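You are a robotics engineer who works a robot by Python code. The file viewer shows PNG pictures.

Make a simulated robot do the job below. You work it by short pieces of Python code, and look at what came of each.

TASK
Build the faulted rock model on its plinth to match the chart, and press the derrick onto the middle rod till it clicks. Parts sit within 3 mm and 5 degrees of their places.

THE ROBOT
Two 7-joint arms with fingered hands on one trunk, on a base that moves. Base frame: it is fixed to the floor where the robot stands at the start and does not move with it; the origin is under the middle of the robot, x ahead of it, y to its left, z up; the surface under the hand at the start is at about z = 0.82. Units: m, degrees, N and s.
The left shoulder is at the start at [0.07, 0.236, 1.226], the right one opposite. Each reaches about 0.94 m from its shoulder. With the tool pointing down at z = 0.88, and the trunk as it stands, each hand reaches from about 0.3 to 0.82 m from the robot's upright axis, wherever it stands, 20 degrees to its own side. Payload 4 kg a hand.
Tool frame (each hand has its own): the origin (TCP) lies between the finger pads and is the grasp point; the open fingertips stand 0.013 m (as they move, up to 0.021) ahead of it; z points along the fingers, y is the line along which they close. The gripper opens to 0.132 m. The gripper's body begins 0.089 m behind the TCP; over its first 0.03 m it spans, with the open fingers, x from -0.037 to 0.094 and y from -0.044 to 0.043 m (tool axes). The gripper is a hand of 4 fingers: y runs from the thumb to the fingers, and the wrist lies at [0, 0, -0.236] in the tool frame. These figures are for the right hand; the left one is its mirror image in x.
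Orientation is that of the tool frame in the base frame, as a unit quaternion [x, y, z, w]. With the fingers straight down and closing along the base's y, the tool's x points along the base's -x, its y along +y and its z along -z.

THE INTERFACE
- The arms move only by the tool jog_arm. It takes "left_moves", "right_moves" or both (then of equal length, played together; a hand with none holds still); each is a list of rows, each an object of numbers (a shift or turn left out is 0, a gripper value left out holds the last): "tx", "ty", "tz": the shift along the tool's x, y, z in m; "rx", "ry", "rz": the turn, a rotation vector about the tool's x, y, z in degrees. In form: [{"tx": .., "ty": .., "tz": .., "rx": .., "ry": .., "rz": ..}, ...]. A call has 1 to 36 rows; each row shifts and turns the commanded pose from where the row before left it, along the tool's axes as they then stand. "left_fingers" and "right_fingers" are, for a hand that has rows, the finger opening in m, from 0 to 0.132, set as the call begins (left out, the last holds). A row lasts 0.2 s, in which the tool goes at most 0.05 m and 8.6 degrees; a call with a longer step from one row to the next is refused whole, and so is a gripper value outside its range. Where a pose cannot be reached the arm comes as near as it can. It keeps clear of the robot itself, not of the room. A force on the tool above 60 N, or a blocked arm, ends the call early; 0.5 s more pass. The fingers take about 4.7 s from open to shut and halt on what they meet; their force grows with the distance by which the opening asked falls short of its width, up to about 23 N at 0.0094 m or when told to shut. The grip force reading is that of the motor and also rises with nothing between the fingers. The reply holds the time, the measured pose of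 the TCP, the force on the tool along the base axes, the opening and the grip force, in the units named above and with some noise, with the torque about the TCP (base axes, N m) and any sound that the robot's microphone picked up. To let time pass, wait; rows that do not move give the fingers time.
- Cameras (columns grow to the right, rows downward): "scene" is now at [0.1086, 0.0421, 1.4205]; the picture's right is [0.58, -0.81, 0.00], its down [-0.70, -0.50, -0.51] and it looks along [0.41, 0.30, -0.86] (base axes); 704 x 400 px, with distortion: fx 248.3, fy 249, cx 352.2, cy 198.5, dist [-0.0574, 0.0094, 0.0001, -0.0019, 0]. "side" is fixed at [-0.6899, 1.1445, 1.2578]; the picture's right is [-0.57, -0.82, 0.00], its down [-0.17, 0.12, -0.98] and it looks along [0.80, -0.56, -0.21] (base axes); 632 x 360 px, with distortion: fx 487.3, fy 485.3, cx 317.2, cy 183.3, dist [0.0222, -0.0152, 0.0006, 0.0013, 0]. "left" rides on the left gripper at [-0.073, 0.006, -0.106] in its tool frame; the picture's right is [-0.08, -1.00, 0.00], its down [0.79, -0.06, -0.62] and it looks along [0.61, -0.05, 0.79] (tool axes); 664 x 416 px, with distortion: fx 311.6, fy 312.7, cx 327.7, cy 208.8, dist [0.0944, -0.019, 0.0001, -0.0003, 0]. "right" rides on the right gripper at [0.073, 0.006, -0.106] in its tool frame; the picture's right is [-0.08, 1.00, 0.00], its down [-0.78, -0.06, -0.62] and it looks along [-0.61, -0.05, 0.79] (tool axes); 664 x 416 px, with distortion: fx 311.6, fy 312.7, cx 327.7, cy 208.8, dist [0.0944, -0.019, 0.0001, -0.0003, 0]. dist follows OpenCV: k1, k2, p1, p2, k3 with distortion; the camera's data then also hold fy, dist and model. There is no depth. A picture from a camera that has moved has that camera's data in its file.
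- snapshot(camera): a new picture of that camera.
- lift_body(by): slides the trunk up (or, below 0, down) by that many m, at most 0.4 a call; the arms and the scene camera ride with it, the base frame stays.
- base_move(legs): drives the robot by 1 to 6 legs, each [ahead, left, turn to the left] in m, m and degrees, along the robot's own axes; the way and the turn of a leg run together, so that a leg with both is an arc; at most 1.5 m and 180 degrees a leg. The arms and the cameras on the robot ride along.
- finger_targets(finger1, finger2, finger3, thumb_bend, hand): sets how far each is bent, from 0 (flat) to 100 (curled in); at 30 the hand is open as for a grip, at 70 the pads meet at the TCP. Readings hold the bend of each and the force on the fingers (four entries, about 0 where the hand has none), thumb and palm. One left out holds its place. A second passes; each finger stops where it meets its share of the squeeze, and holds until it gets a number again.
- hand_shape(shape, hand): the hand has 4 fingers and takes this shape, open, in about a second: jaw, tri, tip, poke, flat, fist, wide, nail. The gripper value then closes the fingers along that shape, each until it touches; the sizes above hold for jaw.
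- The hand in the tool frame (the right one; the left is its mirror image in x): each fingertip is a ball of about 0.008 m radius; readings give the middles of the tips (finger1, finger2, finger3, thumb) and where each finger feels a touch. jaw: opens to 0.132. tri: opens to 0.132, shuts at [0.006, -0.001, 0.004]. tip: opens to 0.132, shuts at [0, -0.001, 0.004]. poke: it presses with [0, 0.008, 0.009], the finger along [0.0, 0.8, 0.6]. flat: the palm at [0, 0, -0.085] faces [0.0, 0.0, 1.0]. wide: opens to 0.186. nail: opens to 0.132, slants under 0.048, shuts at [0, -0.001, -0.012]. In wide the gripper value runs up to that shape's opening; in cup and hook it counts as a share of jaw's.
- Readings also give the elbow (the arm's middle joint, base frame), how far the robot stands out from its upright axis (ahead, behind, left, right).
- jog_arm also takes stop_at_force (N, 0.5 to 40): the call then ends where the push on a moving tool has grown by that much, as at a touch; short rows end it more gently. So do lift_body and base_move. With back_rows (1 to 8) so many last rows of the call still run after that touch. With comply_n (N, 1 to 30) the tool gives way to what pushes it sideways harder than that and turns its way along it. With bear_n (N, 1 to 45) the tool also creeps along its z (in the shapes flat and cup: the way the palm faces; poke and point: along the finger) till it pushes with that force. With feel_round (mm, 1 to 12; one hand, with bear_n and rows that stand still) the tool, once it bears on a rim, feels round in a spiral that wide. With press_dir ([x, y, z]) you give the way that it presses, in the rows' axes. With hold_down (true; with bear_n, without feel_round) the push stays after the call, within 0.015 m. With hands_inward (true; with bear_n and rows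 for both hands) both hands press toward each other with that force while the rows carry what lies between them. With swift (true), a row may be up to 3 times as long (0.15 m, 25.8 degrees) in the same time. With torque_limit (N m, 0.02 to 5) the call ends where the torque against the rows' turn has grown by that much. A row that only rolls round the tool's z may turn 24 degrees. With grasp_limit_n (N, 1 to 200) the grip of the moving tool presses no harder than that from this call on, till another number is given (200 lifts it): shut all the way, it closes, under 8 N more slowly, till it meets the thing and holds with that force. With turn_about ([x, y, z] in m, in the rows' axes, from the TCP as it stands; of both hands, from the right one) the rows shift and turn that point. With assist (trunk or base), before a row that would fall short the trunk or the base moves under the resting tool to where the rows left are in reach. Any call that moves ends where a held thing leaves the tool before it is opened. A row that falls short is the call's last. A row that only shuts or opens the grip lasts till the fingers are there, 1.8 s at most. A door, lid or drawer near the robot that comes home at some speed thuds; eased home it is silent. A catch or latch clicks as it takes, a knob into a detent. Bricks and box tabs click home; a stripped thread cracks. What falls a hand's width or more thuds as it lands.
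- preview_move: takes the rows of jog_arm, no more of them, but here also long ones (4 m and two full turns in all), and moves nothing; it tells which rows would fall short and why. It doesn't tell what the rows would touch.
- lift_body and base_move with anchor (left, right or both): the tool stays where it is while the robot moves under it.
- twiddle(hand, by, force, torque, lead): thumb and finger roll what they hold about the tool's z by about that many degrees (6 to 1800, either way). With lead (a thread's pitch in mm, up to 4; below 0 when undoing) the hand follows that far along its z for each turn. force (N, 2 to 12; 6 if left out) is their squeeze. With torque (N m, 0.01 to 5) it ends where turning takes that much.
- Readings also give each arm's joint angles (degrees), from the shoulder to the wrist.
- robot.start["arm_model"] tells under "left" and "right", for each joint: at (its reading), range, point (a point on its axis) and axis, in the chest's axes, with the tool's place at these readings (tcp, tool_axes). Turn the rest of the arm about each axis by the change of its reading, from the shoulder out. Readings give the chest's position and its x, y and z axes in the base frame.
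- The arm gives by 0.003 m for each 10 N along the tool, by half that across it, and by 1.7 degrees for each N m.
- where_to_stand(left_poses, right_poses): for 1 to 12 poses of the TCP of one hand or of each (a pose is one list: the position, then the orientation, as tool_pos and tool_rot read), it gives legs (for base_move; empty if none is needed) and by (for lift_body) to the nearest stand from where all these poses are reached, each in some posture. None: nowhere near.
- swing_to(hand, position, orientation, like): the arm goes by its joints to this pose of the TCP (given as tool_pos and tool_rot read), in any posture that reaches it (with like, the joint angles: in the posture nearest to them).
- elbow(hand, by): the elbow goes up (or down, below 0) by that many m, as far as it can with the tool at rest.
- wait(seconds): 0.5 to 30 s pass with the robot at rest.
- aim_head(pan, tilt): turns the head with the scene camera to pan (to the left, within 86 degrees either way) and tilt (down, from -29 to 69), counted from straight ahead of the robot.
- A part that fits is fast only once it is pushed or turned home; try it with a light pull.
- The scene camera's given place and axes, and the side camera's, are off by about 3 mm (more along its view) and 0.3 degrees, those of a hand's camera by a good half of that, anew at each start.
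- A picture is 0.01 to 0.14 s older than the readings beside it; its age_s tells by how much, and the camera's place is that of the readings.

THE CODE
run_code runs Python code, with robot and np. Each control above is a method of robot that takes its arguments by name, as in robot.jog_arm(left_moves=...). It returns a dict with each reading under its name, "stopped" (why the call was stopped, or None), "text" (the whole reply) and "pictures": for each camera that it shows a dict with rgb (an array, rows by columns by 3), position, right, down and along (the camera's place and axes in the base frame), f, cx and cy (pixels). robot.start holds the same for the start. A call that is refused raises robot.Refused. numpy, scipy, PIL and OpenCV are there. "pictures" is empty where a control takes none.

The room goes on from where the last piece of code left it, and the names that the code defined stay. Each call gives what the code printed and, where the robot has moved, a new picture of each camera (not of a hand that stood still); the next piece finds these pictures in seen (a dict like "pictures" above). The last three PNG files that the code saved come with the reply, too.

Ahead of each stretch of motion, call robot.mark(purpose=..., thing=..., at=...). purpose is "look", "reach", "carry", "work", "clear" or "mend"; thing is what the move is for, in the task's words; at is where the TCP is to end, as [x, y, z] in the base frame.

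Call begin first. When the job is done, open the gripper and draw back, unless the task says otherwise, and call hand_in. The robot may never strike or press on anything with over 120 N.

Request:
begin()

```text
The code runs in /workdir/runs/start0.
time: 0.0
left_tool_pos: [0.3108, 0.4662, 1.1806]
left_tool_rot: [-0.001, 1.0, -0.001, -0.001]
left_contact_force: [-0.7, -0.4, 0.1]
left_ft_torque: [-0.01, -0.01, 0.02]
left_finger_gap: 0.1322
left_finger_force: 0.1
left_shape: jaw
left_bend: [30.0, 30.0, 30.0, 30.0]
left_finger forces: [0.0, 0.0, 0.0, 0.1, 0.1, 0.1]
left_fingertips: [[-0.0232, 0.0738, 0.0052], [-0.0008, 0.0739, 0.0049], [0.0233, 0.074, 0.0049], [0.0006, -0.0757, 0.0035]]
left_joint angles: [20.8, 138.9, -6.2, 121.0, -79.7, 48.6, -156.5]
left_elbow: [0.0058, 0.4654, 1.4791]
right_tool_pos: [0.5586, 0.0418, 1.2034]
right_tool_rot: [0.0, 1.0, -0.001, -0.001]
right_contact_force: [-0.5, -0.3, -0.4]
right_ft_torque: [0.0, 0.05, 0.01]
right_finger_gap: 0.1321
right_finger_force: 0.1
right_shape: jaw
right_bend: [30.0, 30.0, 30.0, 30.0]
right_finger forces: [0.0, 0.0, 0.0, 0.0, 0.1, 0.0]
right_fingertips: [[0.0226, 0.074, 0.0056], [0.0002, 0.0748, 0.0047], [-0.0226, 0.0745, 0.0052], [-0.0001, -0.0755, 0.0036]]
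right_joint angles: [137.8, -13.8, -127.6, 55.5, -83.8, 64.7, 55.9]
right_elbow: [0.3048, -0.1286, 1.4574]
trunk travel left (down, up): [-0.705, 0.235]
robot x, y, heading: [-0.0004, -0.0001, -0.1]
stands out: [0.613, 0.288, 0.55, 0.303]
chest position: [0.0034, 0.0018, 1.226]
chest axes: [[1.0, 0.0, -0.0025], [0.0, 1.0, -0.002], [0.0025, 0.002, 1.0]]
head pan, tilt: [35.5, 59.2]
at 0 s; pictures: scene, right, left, side
```

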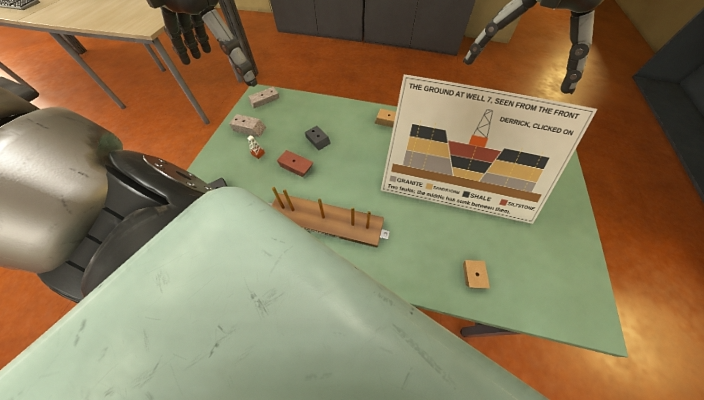

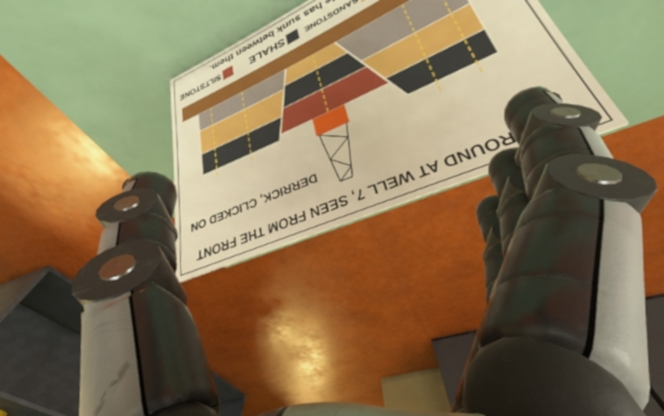

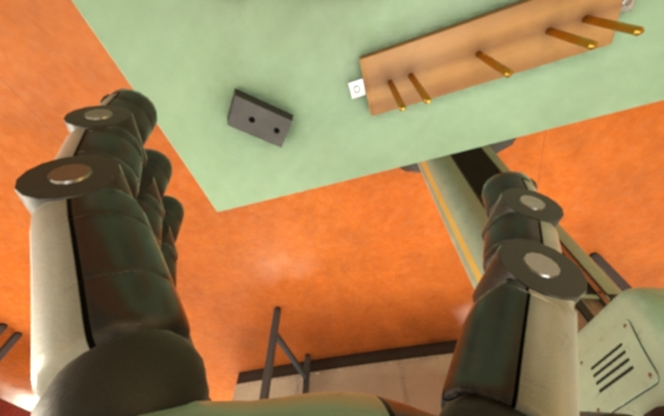

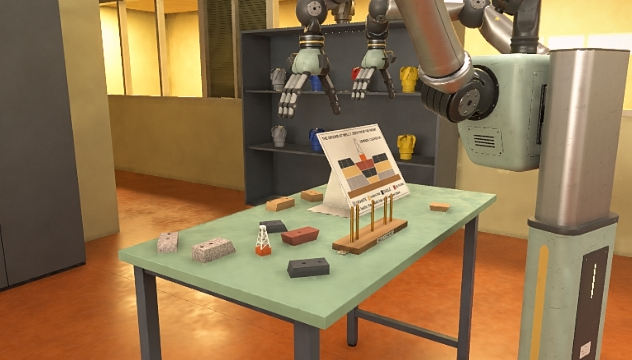

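```python
import cv2, json
from PIL import Image
print(robot.start.keys())
P=robot.start['pictures']
for k,v in P.items():
    print(k,{a:(b if a!='rgb' else b.shape) for a,b in v.items()})
def crop(p,box,s,name):
    im=p['rgb'] if isinstance(p,dict) else p
    x0,y0,x1,y1=box
    c=cv2.resize(np.ascontiguousarray(im[y0:y1,x0:x1]),None,fx=s,fy=s,interpolation=cv2.INTER_CUBIC)
    Image.fromarray(c).save(name)
crop(P['scene'],(370,60,610,240),5,'a.png')
crop(P['scene'],(200,70,420,260),5,'b.png')
crop(P['side'],(140,110,470,300),4,'c.png')
print(robot.start['arm_model'])
```

```text
dict_keys(['stopped', 'text', 'time', 'left_tool_pos', 'left_tool_rot', 'left_contact_force', 'left_ft_torque', 'left_finger_gap', 'left_finger_force', 'left_shape', 'left_bend', 'left_finger forces', 'left_fingertips', 'left_joint angles', 'left_elbow', 'right_tool_pos', 'right_tool_rot', 'right_contact_force', 'right_ft_torque', 'right_finger_gap', 'right_finger_force', 'right_shape', 'right_bend', 'right_finger forces', 'right_fingertips', 'right_joint angles', 'right_elbow', 'trunk travel left (down, up)', 'robot x, y, heading', 'stands out', 'chest position', 'chest axes', 'head pan, tilt', 'pictures', 'arm_model'])
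scene {'position': array([0.1086, 0.0421, 1.4205]), 'right': array([ 5.804e-01, -8.144e-01,  2.000e-04]), 'down': array([-0.7008, -0.4996, -0.5093]), 'along': array([ 0.4148,  0.2954, -0.8606]), 'f': 248.3, 'cx': 352.2, 'cy': 198.5, 'fy': 249.0, 'dist': array([-0.0574,  0.0094,  0.0001, -0.0019,  0.    ]), 'model': 'radial', 'age_s': 0.05, 'rgb': (400, 704, 3)}
right {'position': array([0.4857, 0.0482, 1.3096]), 'right': array([ 0.0772,  0.997 , -0.002 ]), 'down': array([ 0.7867, -0.0597,  0.6144]), 'along': array([ 0.6125, -0.049 , -0.789 ]), 'f': 311.6, 'cx': 327.7, 'cy': 208.8, 'fy': 312.7, 'dist': array([ 0.0944, -0.019 ,  0.0001, -0.0003,  0.    ]), 'model': 'radial', 'age_s': 0.047, 'rgb': (416, 664, 3)}
left {'position': array([0.3838, 0.4716, 1.2862]), 'right': array([ 0.08  , -0.9968,  0.0018]), 'down': array([-0.7843, -0.0618,  0.6173]), 'along': array([-0.6152, -0.0508, -0.7867]), 'f': 311.6, 'cx': 327.7, 'cy': 208.8, 'fy': 312.7, 'dist': array([ 0.0944, -0.019 ,  0.0001, -0.0003,  0.    ]), 'model': 'radial', 'age_s': 0.02, 'rgb': (416, 664, 3)}
side {'position': array([-0.6899,  1.1445,  1.2578]), 'right': array([-0.5695, -0.822 ,  0.    ]), 'down': array([-0.1714,  0.1188, -0.978 ]), 'along': array([ 0.8039, -0.557 , -0.2086]), 'f': 487.3, 'cx': 317.2, 'cy': 183.3, 'fy': 485.3, 'dist': array([ 0.0222, -0.0152,  0.0006,  0.0013,  0.    ]), 'model': 'radial', 'age_s': 0.049, 'rgb': (360, 632, 3)}
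{'left': {'at': [20.77, 138.91, -6.17, 120.97, -79.69, 48.65, -156.51], 'range': [[-66.0, 170.0], [-23.0, 147.0], [-147.0, 147.0], [2.0, 144.0], [-84.0, 84.0], [-115.0, 115.0], [-172.0, 172.0]], 'point': [[0.0669, 0.1598, 0.0008], [0.0669, 0.233, 0.0009], [0.0389, 0.3014, 0.0744], [0.0035, 0.4634, 0.255], [0.2796, 0.4071, 0.2464], [0.3033, 0.4613, 0.1948], [0.3035, 0.4614, 0.1398]], 'axis': [[0.0, -1.0, -0.002], [0.9342, -0.0007, 0.3569], [0.269, -0.6558, -0.7054], [0.1327, 0.7507, -0.6472], [-0.2603, -0.6037, -0.7535], [-0.9172, 0.3985, -0.0024], [-0.004, -0.003, 1.0]], 'slides': [False, False, False, False, False, False, False], 'tcp': [0.3042, 0.462, -0.0416], 'tool_axes': [[-1.0, 0.0, -0.004], [-0.0001, 1.0, 0.003], [0.004, 0.003, -1.0]]}, 'right': {'at': [137.77, -13.77, -127.57, 55.47, -83.83, 64.66, 55.92], 'range': [[-66.0, 170.0], [-23.0, 147.0], [-147.0, 147.0], [2.0, 144.0], [-84.0, 84.0], [-115.0, 115.0], [-172.0, 172.0]], 'point': [[0.0669, -0.1647, 0.0001], [0.0669, -0.238, 0.0], [0.1348, -0.2133, 0.0751], [0.3033, -0.1316, 0.2333], [0.493, 0.0763, 0.25], [0.5518, 0.0367, 0.2165], [0.552, 0.0368, 0.1615]], 'axis': [[0.0, -1.0, -0.002], [0.7421, 0.0014, -0.6703], [0.651, 0.2366, 0.7213], [-0.6855, 0.5913, 0.4247], [0.3515, -0.2421, 0.9043], [0.5602, 0.8283, 0.004], [0.0033, 0.0025, -1.0]], 'slides': [False, False, False, False, False, False, False], 'tcp': [0.5526, 0.0373, -0.0199], 'tool_axes': [[-1.0, -0.0001, -0.0033], [-0.0001, 1.0, 0.0025], [0.0033, 0.0025, -1.0]]}}
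at 0 s; pictures: a.png, b.png, c.png
```

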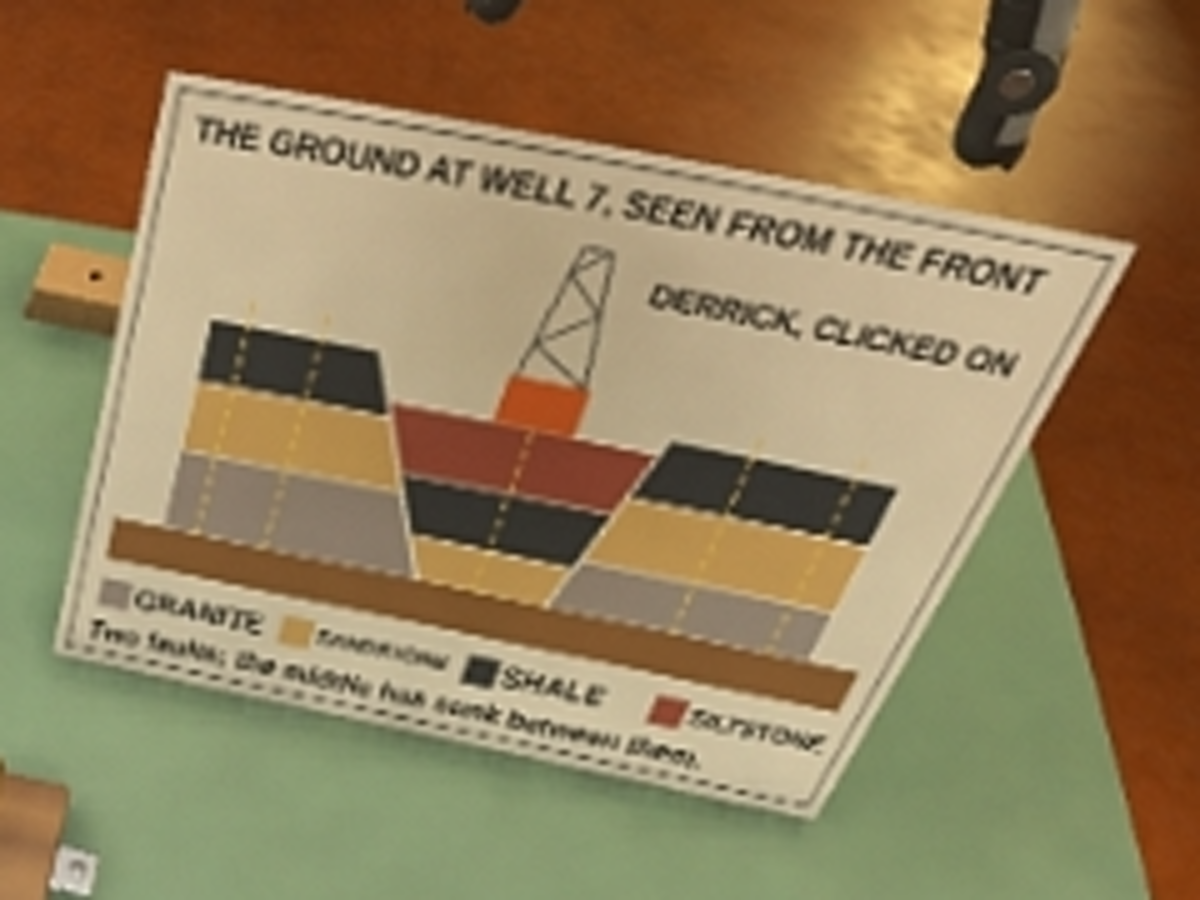

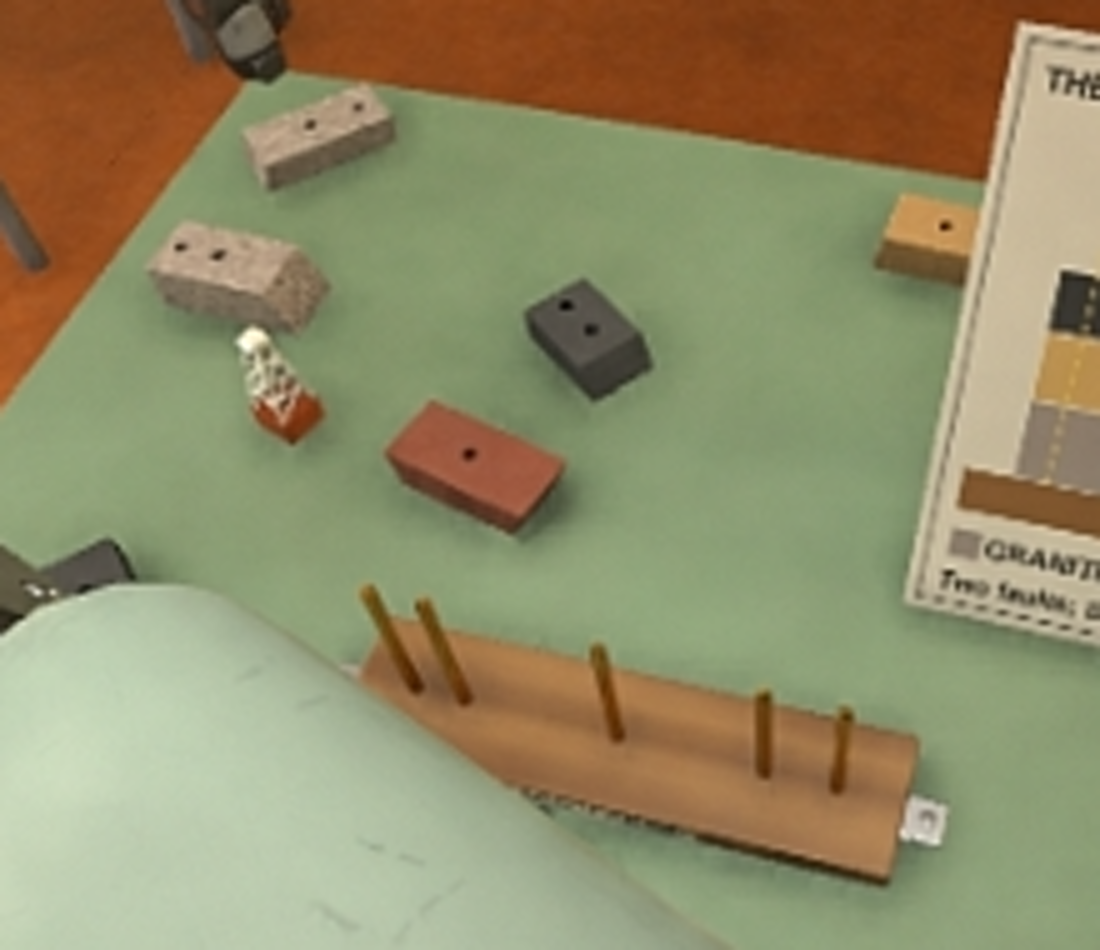

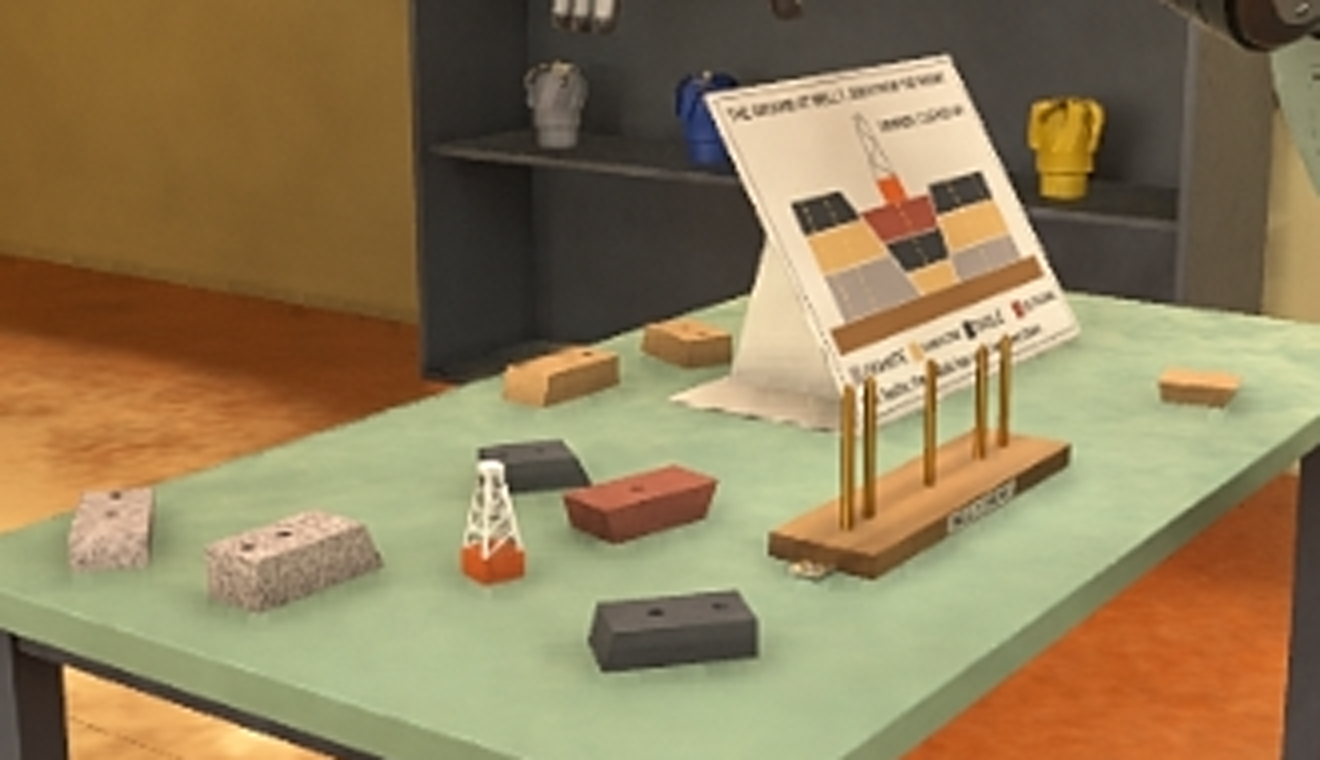

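```python
from scipy.spatial.transform import Rotation as Rot
from scipy.optimize import least_squares
np.set_printoptions(precision=4,suppress=True,linewidth=160)
def camR(p):
    R=np.array([p['right'],p['down'],p['along']],float)
    u,s,vt=np.linalg.svd(R); return u@vt
def proj(p,X):
    X=np.atleast_2d(np.asarray(X,float))
    c=(X-np.array(p['position']))@camR(p).T
    x=c[:,0]/c[:,2]; y=c[:,1]/c[:,2]
    k1,k2,p1,p2,k3=p['dist']
    r2=x*x+y*y; f=1+k1*r2+k2*r2**2+k3*r2**3
    xd=x*f+2*p1*x*y+p2*(r2+2*x*x); yd=y*f+p1*(r2+2*y*y)+2*p2*x*y
    uv=np.stack([p['f']*xd+p['cx'],p['fy']*yd+p['cy']],1)
    uv[(c[:,2]<=0.005)|(r2>3.6)]=-1e4
    return uv
def ray(p,uv):
    uv=np.atleast_2d(np.asarray(uv,float))
    K=np.array([[p['f'],0,p['cx']],[0,p['fy'],p['cy']],[0,0,1]])
    n=cv2.undistortPointsIter(uv.reshape(-1,1,2),K,np.array(p['dist'],float),None,None,(3,100,1e-9)).reshape(-1,2)
    d=np.c_[n,np.ones(len(n))]@camR(p)
    return d/np.linalg.norm(d,axis=1,keepdims=True)
def onz(p,uv,z):
    d=ray(p,uv); o=np.array(p['position'])
    t=(z-o[2])/d[:,2]
    return o+d*t[:,None]
def tri(obs):
    A=np.zeros((3,3));b=np.zeros(3)
    L=[]
    for p,uv in obs:
        d=ray(p,uv)[0];o=np.array(p['position']);M=np.eye(3)-np.outer(d,d);A+=M;b+=M@o;L.append((M,o))
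    X=np.linalg.solve(A,b)
    return X,[float(np.linalg.norm(M@(X-o))) for M,o in L]
def ortho(p,z,xr,yr,res=0.001):
    xs=np.arange(xr[1],xr[0],-res); ys=np.arange(yr[1],yr[0],-res)
    Y,X=np.meshgrid(ys,xs)
    uv=proj(p,np.c_[X.ravel(),Y.ravel(),np.full(X.size,z)]).astype(np.float32)
    im=cv2.remap(np.ascontiguousarray(p['rgb']),uv[:,0].reshape(X.shape),uv[:,1].reshape(X.shape),cv2.INTER_CUBIC)
    return im
def grid(im,xr,yr,res,step=0.1):
    im=im.copy()
    for x in np.arange(np.ceil(xr[0]/step)*step,xr[1],step):
        r=int(round((xr[1]-x)/res)); cv2.line(im,(0,r),(im.shape[1],r),(0,0,255),1); cv2.putText(im,'%.2f'%x,(2,r-2),0,0.45,(255,255,255),1)
    for y in np.arange(np.ceil(yr[0]/step)*step,yr[1],step):
        c=int(round((yr[1]-y)/res)); cv2.line(im,(c,0),(c,im.shape[0]),(0,0,255),1); cv2.putText(im,'%.2f'%y,(c+2,12),0,0.45,(255,255,255),1)
    return im
xr=(-0.1,1.1);yr=(-0.6,1.0)
Image.fromarray(grid(ortho(P['scene'],0.82,xr,yr,0.00125),xr,yr,0.00125)).save('a.png')
Image.fromarray(grid(ortho(P['side'],0.82,xr,yr,0.00125),xr,yr,0.00125)).save('b.png')
im=np.maximum(ortho(P['left'],0.82,xr,yr,0.00125),ortho(P['right'],0.82,xr,yr,0.00125))
Image.fromarray(grid(im,xr,yr,0.00125)).save('c.png')
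```

```text
at 0 s; pictures: a.png, b.png, c.png
```

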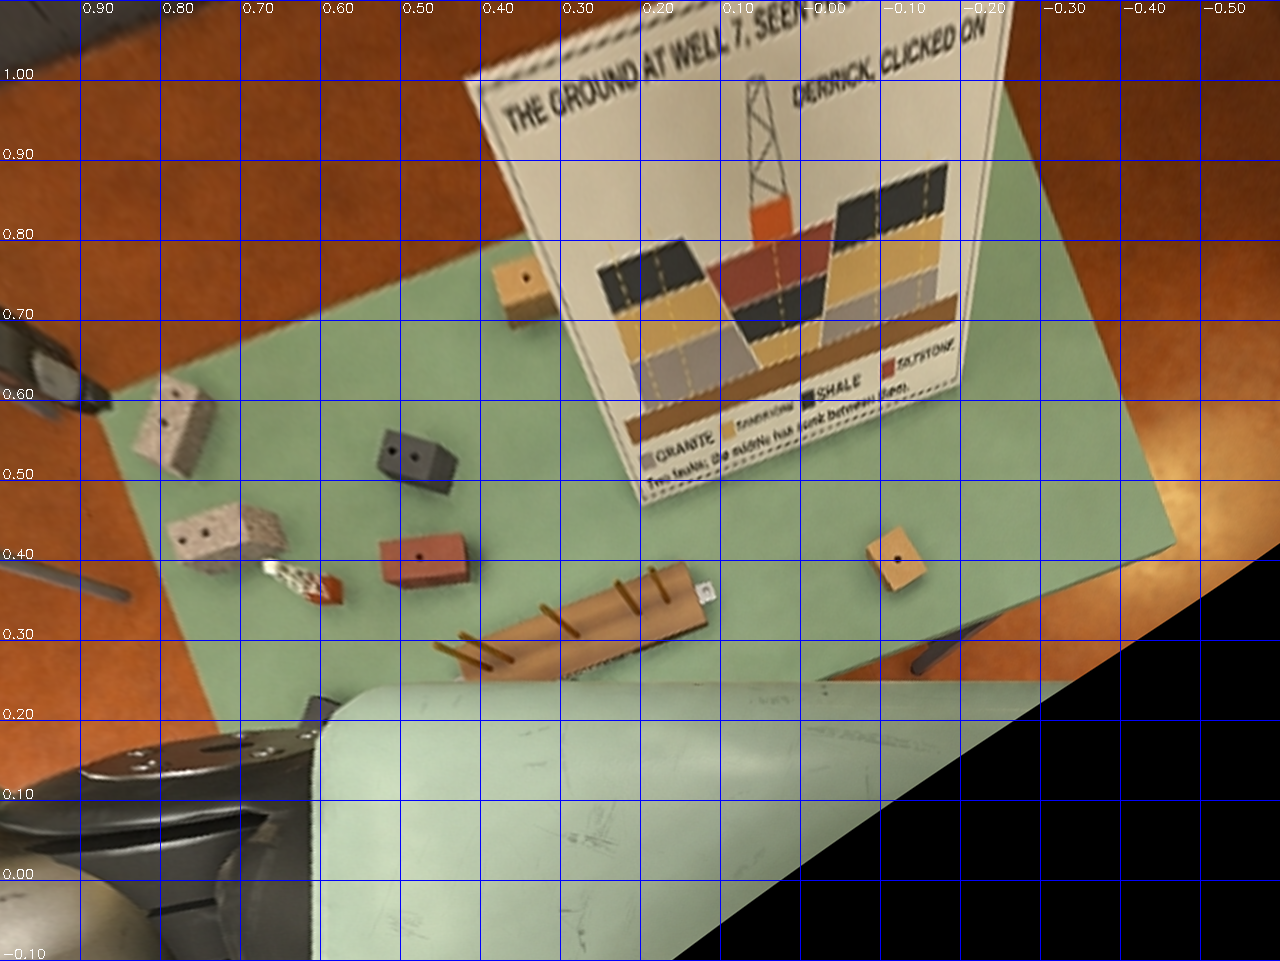

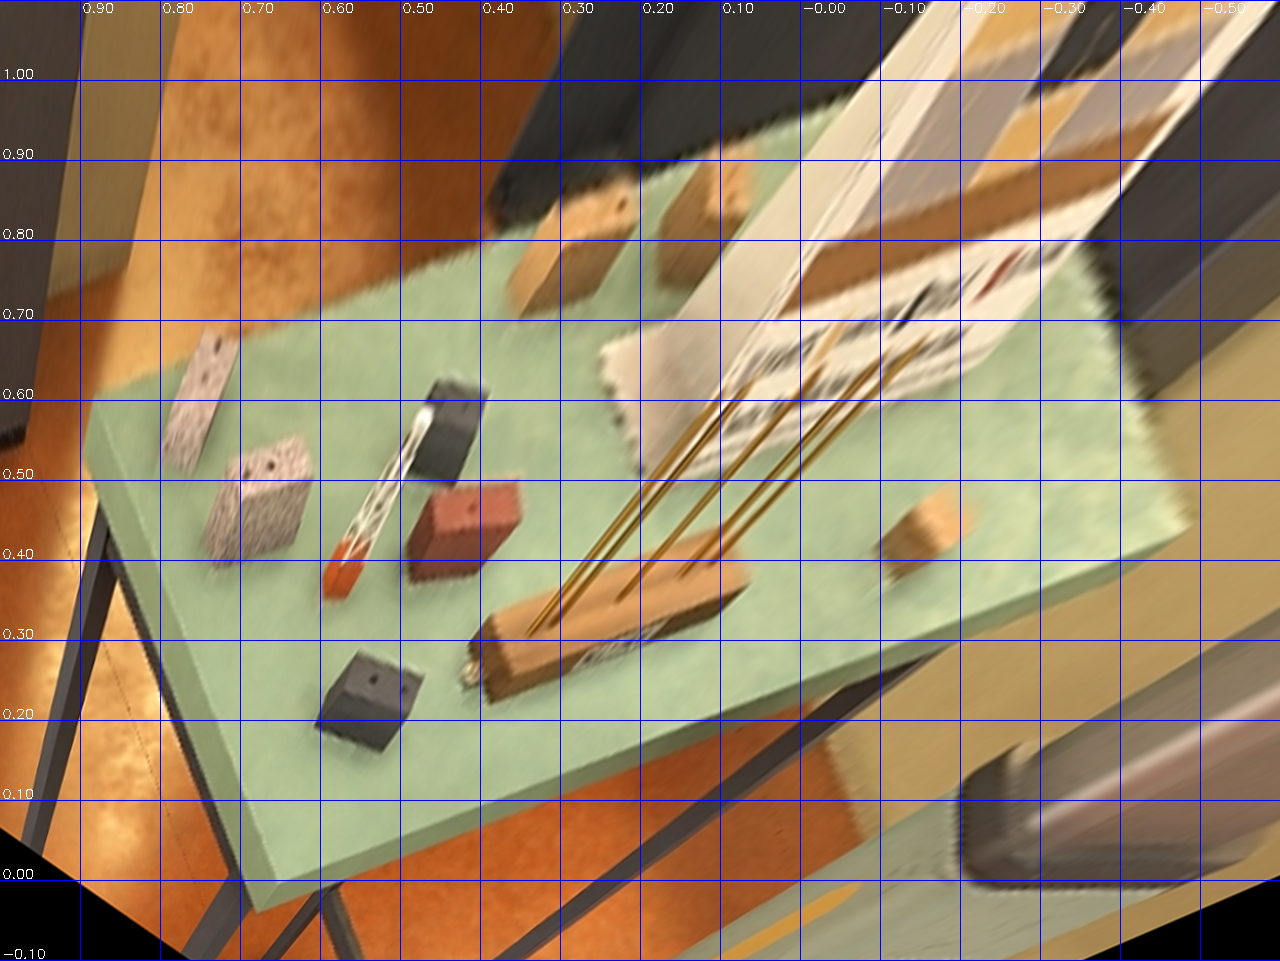

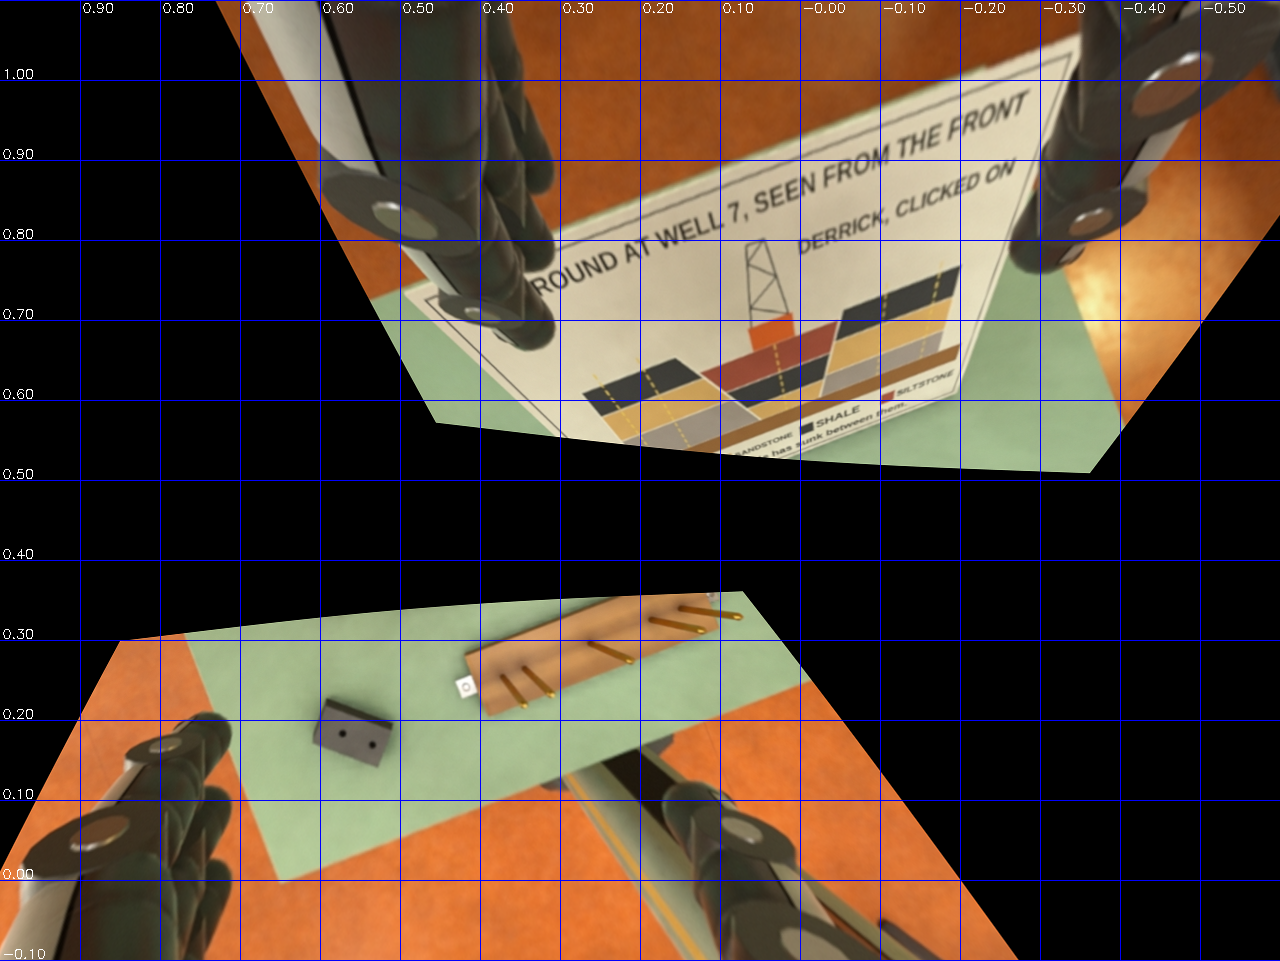

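```python
def snap(cam,n=1):
    ims=[];ps=[]
    for i in range(n):
        r=robot.snapshot(camera=cam)
        p=r['pictures'][cam]; ims.append(p['rgb'].astype(np.float32)); ps.append(p)
    q=dict(ps[-1]); q['rgb']=np.clip(np.mean(ims,0)+0.5,0,255).astype(np.uint8)
    for k in ('position','right','down','along'): q[k]=np.mean([p[k] for p in ps],0)
    global last_snap; last_snap=r
    return q
S0={c:snap(c,6) for c in ('scene','side','left','right')}
print(last_snap.keys(), last_snap['text'][:300])
crop(S0['right'],(150,0,650,300),2.6,'a.png')
crop(S0['left'],(200,0,664,180),3,'b.png')
crop(S0['side'],(230,110,510,270),5,'c.png')
```

```text
dict_keys(['stopped', 'text', 'taken', 'pictures']) taken
at 0 s; pictures: a.png, b.png, c.png
```

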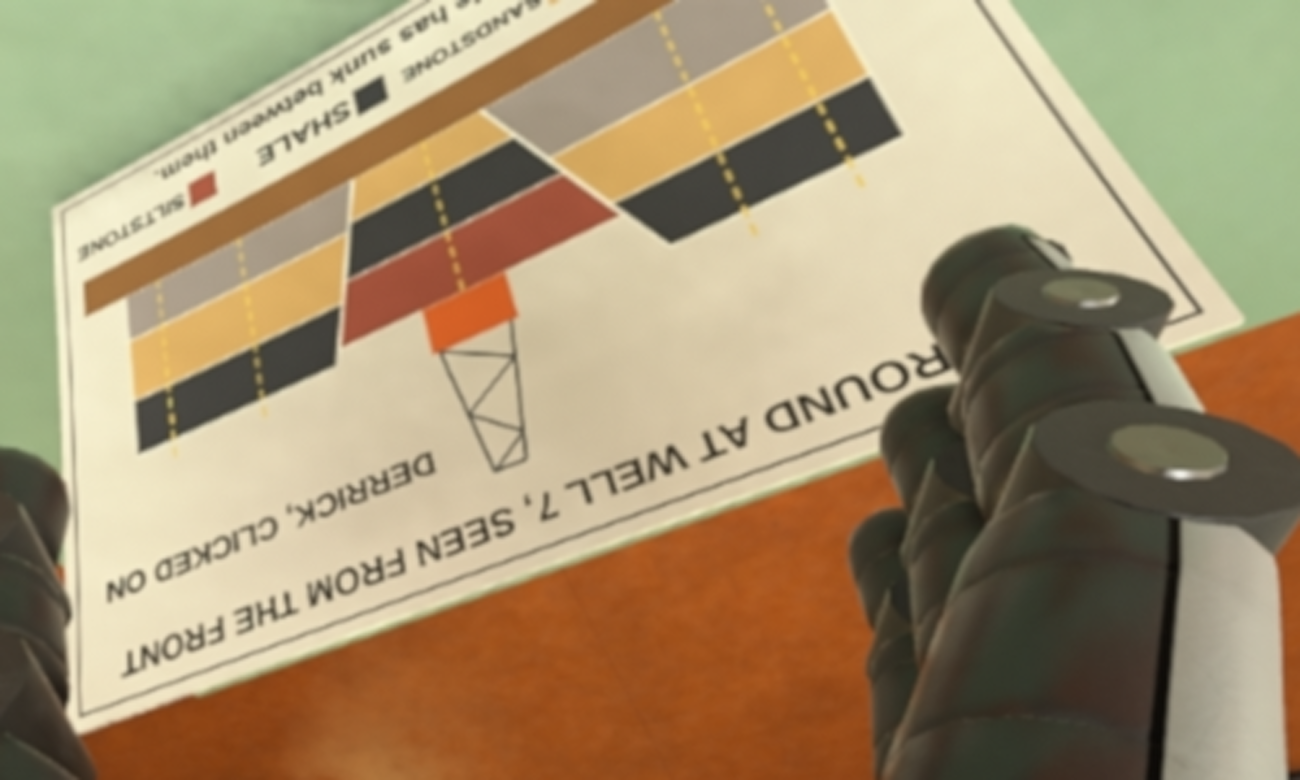

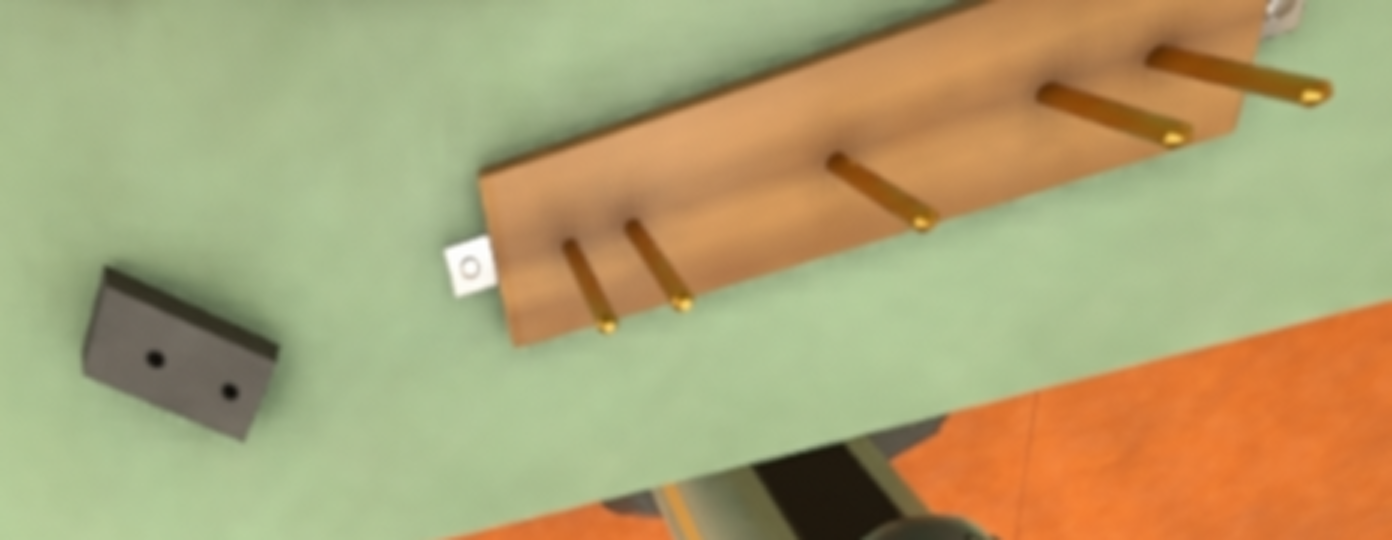

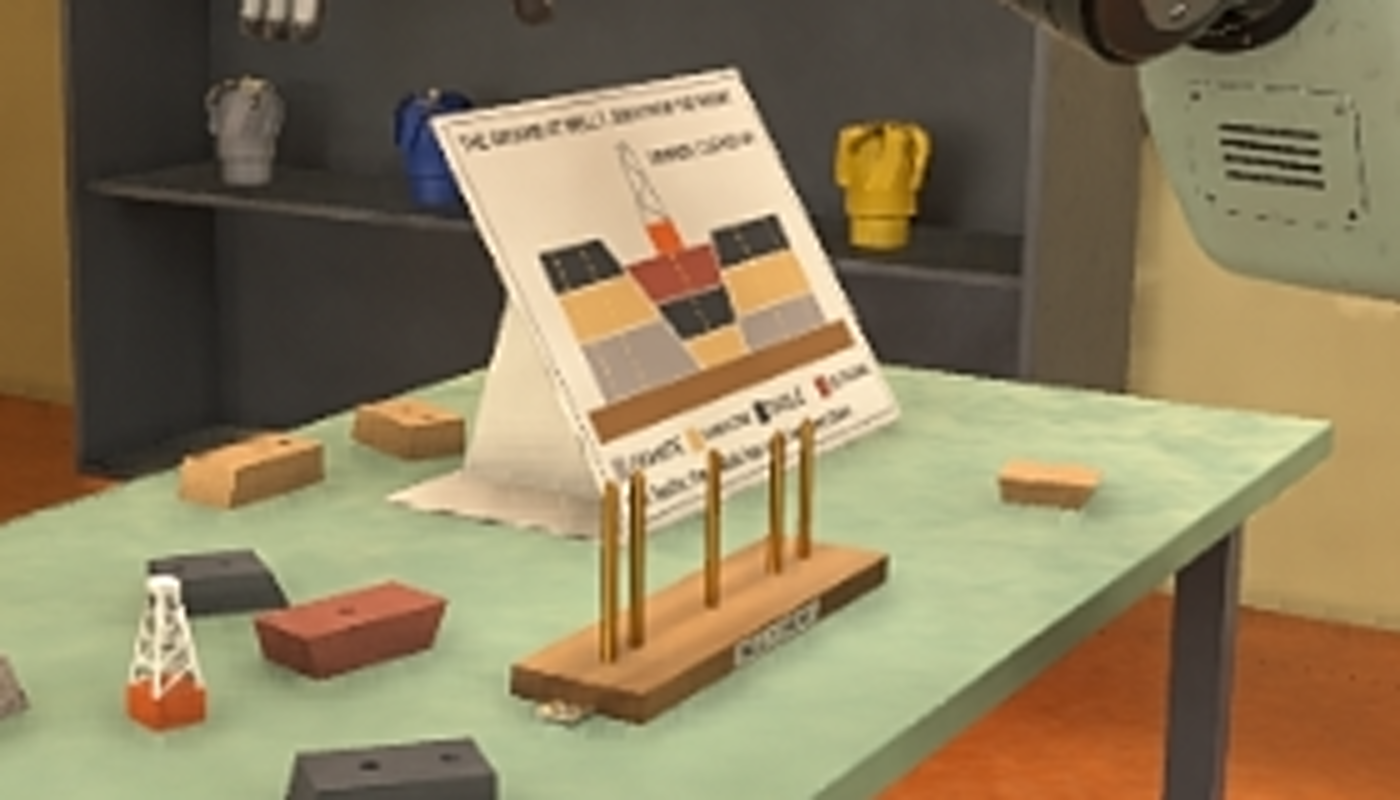

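```python
def uc(pt,box,s): return ((pt[0]+0.5)/s-0.5+box[0],(pt[1]+0.5)/s-0.5+box[1])
sc=lambda pt: (S0['scene'],uc(pt,(370,60),5))
sd=lambda pt: (S0['side'],uc(pt,(230,110),5))
rr=lambda pt: (S0['right'],uc(pt,(150,0),2.6))
ll=lambda pt: (S0['left'],uc(pt,(200,0),3))
sb=lambda pt: (S0['scene'],uc(pt,(200,70),5))
TL=tri([sc((170,72)),sd((432,117)),rr((1245,320))]);TR=tri([sc((1136,246)),sd((738,68))]);BR=tri([sc((815,820)),sd((902,415)),rr((52,208))]);BL=tri([sc((55,652)),sd((620,540))])
print(TL,TR,BR,BL,sep='\n')
rb=[((568,244),(608,660),(417,688)),((632,225),(637,645),(465,699)),((835,159),(712,605),(618,737)),((1046,93),(775,572),(765,773)),((1156,56),(803,556),(838,789))]
rt=[((608,327),(611,481),(368,588)),((683,304),(638,470),(423,600)),((924,222),(714,449),(598,647)),((1176,137),(778,431),(764,692)),((1315,95),(807,418),(846,708))]
for a,b,c in rb+rt: print(tri([ll(a),sd(b),sb(c)]))
o=BL[0];ex=BR[0]-BL[0];W=np.linalg.norm(ex);ex/=W;ey=TL[0]-BL[0];ey-=ex*(ey@ex);H=np.linalg.norm(ey);ey/=H;print(W,H,ex,ey)
def rect(p,o,ex,ey,W,H,res):
    a,b=np.meshgrid(np.arange(0,W,res),np.arange(H,0,-res))
    X=o+a.reshape(-1,1)*ex+b.reshape(-1,1)*ey
    uv=proj(p,X).astype(np.float32)
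    return cv2.remap(np.ascontiguousarray(p['rgb']),uv[:,0].reshape(a.shape),uv[:,1].reshape(a.shape),cv2.INTER_CUBIC)
Image.fromarray(rect(S0['right'],o,ex,ey,W,H,1/3000)).save('a.png')
Image.fromarray(rect(S0['scene'],o,ex,ey,W,H,1/3000)).save('b.png')
```

```text
(array([0.6007, 0.2521, 1.0884]), [0.002019178687654958, 0.0026849438032600197, 0.0029034263392125103])
(array([ 0.7528, -0.1414,  1.0901]), [0.0005403683383453632, 0.0005403683383453645])
(array([ 0.6086, -0.192 ,  0.8314]), [0.0037779395886004615, 0.0021071414851937327, 0.0029658547341913097])
(array([0.4677, 0.1988, 0.8264]), [0.003191674363068952, 0.0031916743630691384])
(array([0.2604, 0.377 , 0.8402]), [0.0005935647814102793, 0.001024185991236853, 0.001345015995092585])
(array([0.27  , 0.3504, 0.841 ]), [0.0009000424121049232, 0.0006340761240627813, 0.000952329887273908])
(array([0.3003, 0.2712, 0.8405]), [0.0012578757890864916, 0.001230707469454164, 0.0014799868860631705])
(array([0.3279, 0.1975, 0.8404]), [0.0009409875870425962, 0.0014847982027718423, 0.0016468547158181906])
(array([0.3419, 0.1623, 0.8406]), [0.0013667017400340435, 0.001652849882479981, 0.001748326150529738])
(array([0.2601, 0.3767, 0.9377]), [0.00018128371206115921, 0.0010874057644536285, 0.0011168543453974565])
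(array([0.27  , 0.351 , 0.9376]), [0.0004878655894352614, 0.0009181382074102485, 0.001032176569407657])
(array([0.3002, 0.2725, 0.931 ]), [0.001655142112436398, 0.0015616538764805826, 0.0015326380686533528])
(array([0.3281, 0.1992, 0.9251]), [0.0023064754068423477, 0.002157639930624984, 0.0018671191539316985])
(array([0.3418, 0.164 , 0.9258]), [0.0025309662411340567, 0.0019565931617494202, 0.0016077394236187331])
0.4154324991735145 0.2986482963882606 [ 0.3393 -0.9406  0.0121] [0.4475 0.1727 0.8775]
at 0 s; pictures: a.png, b.png
```

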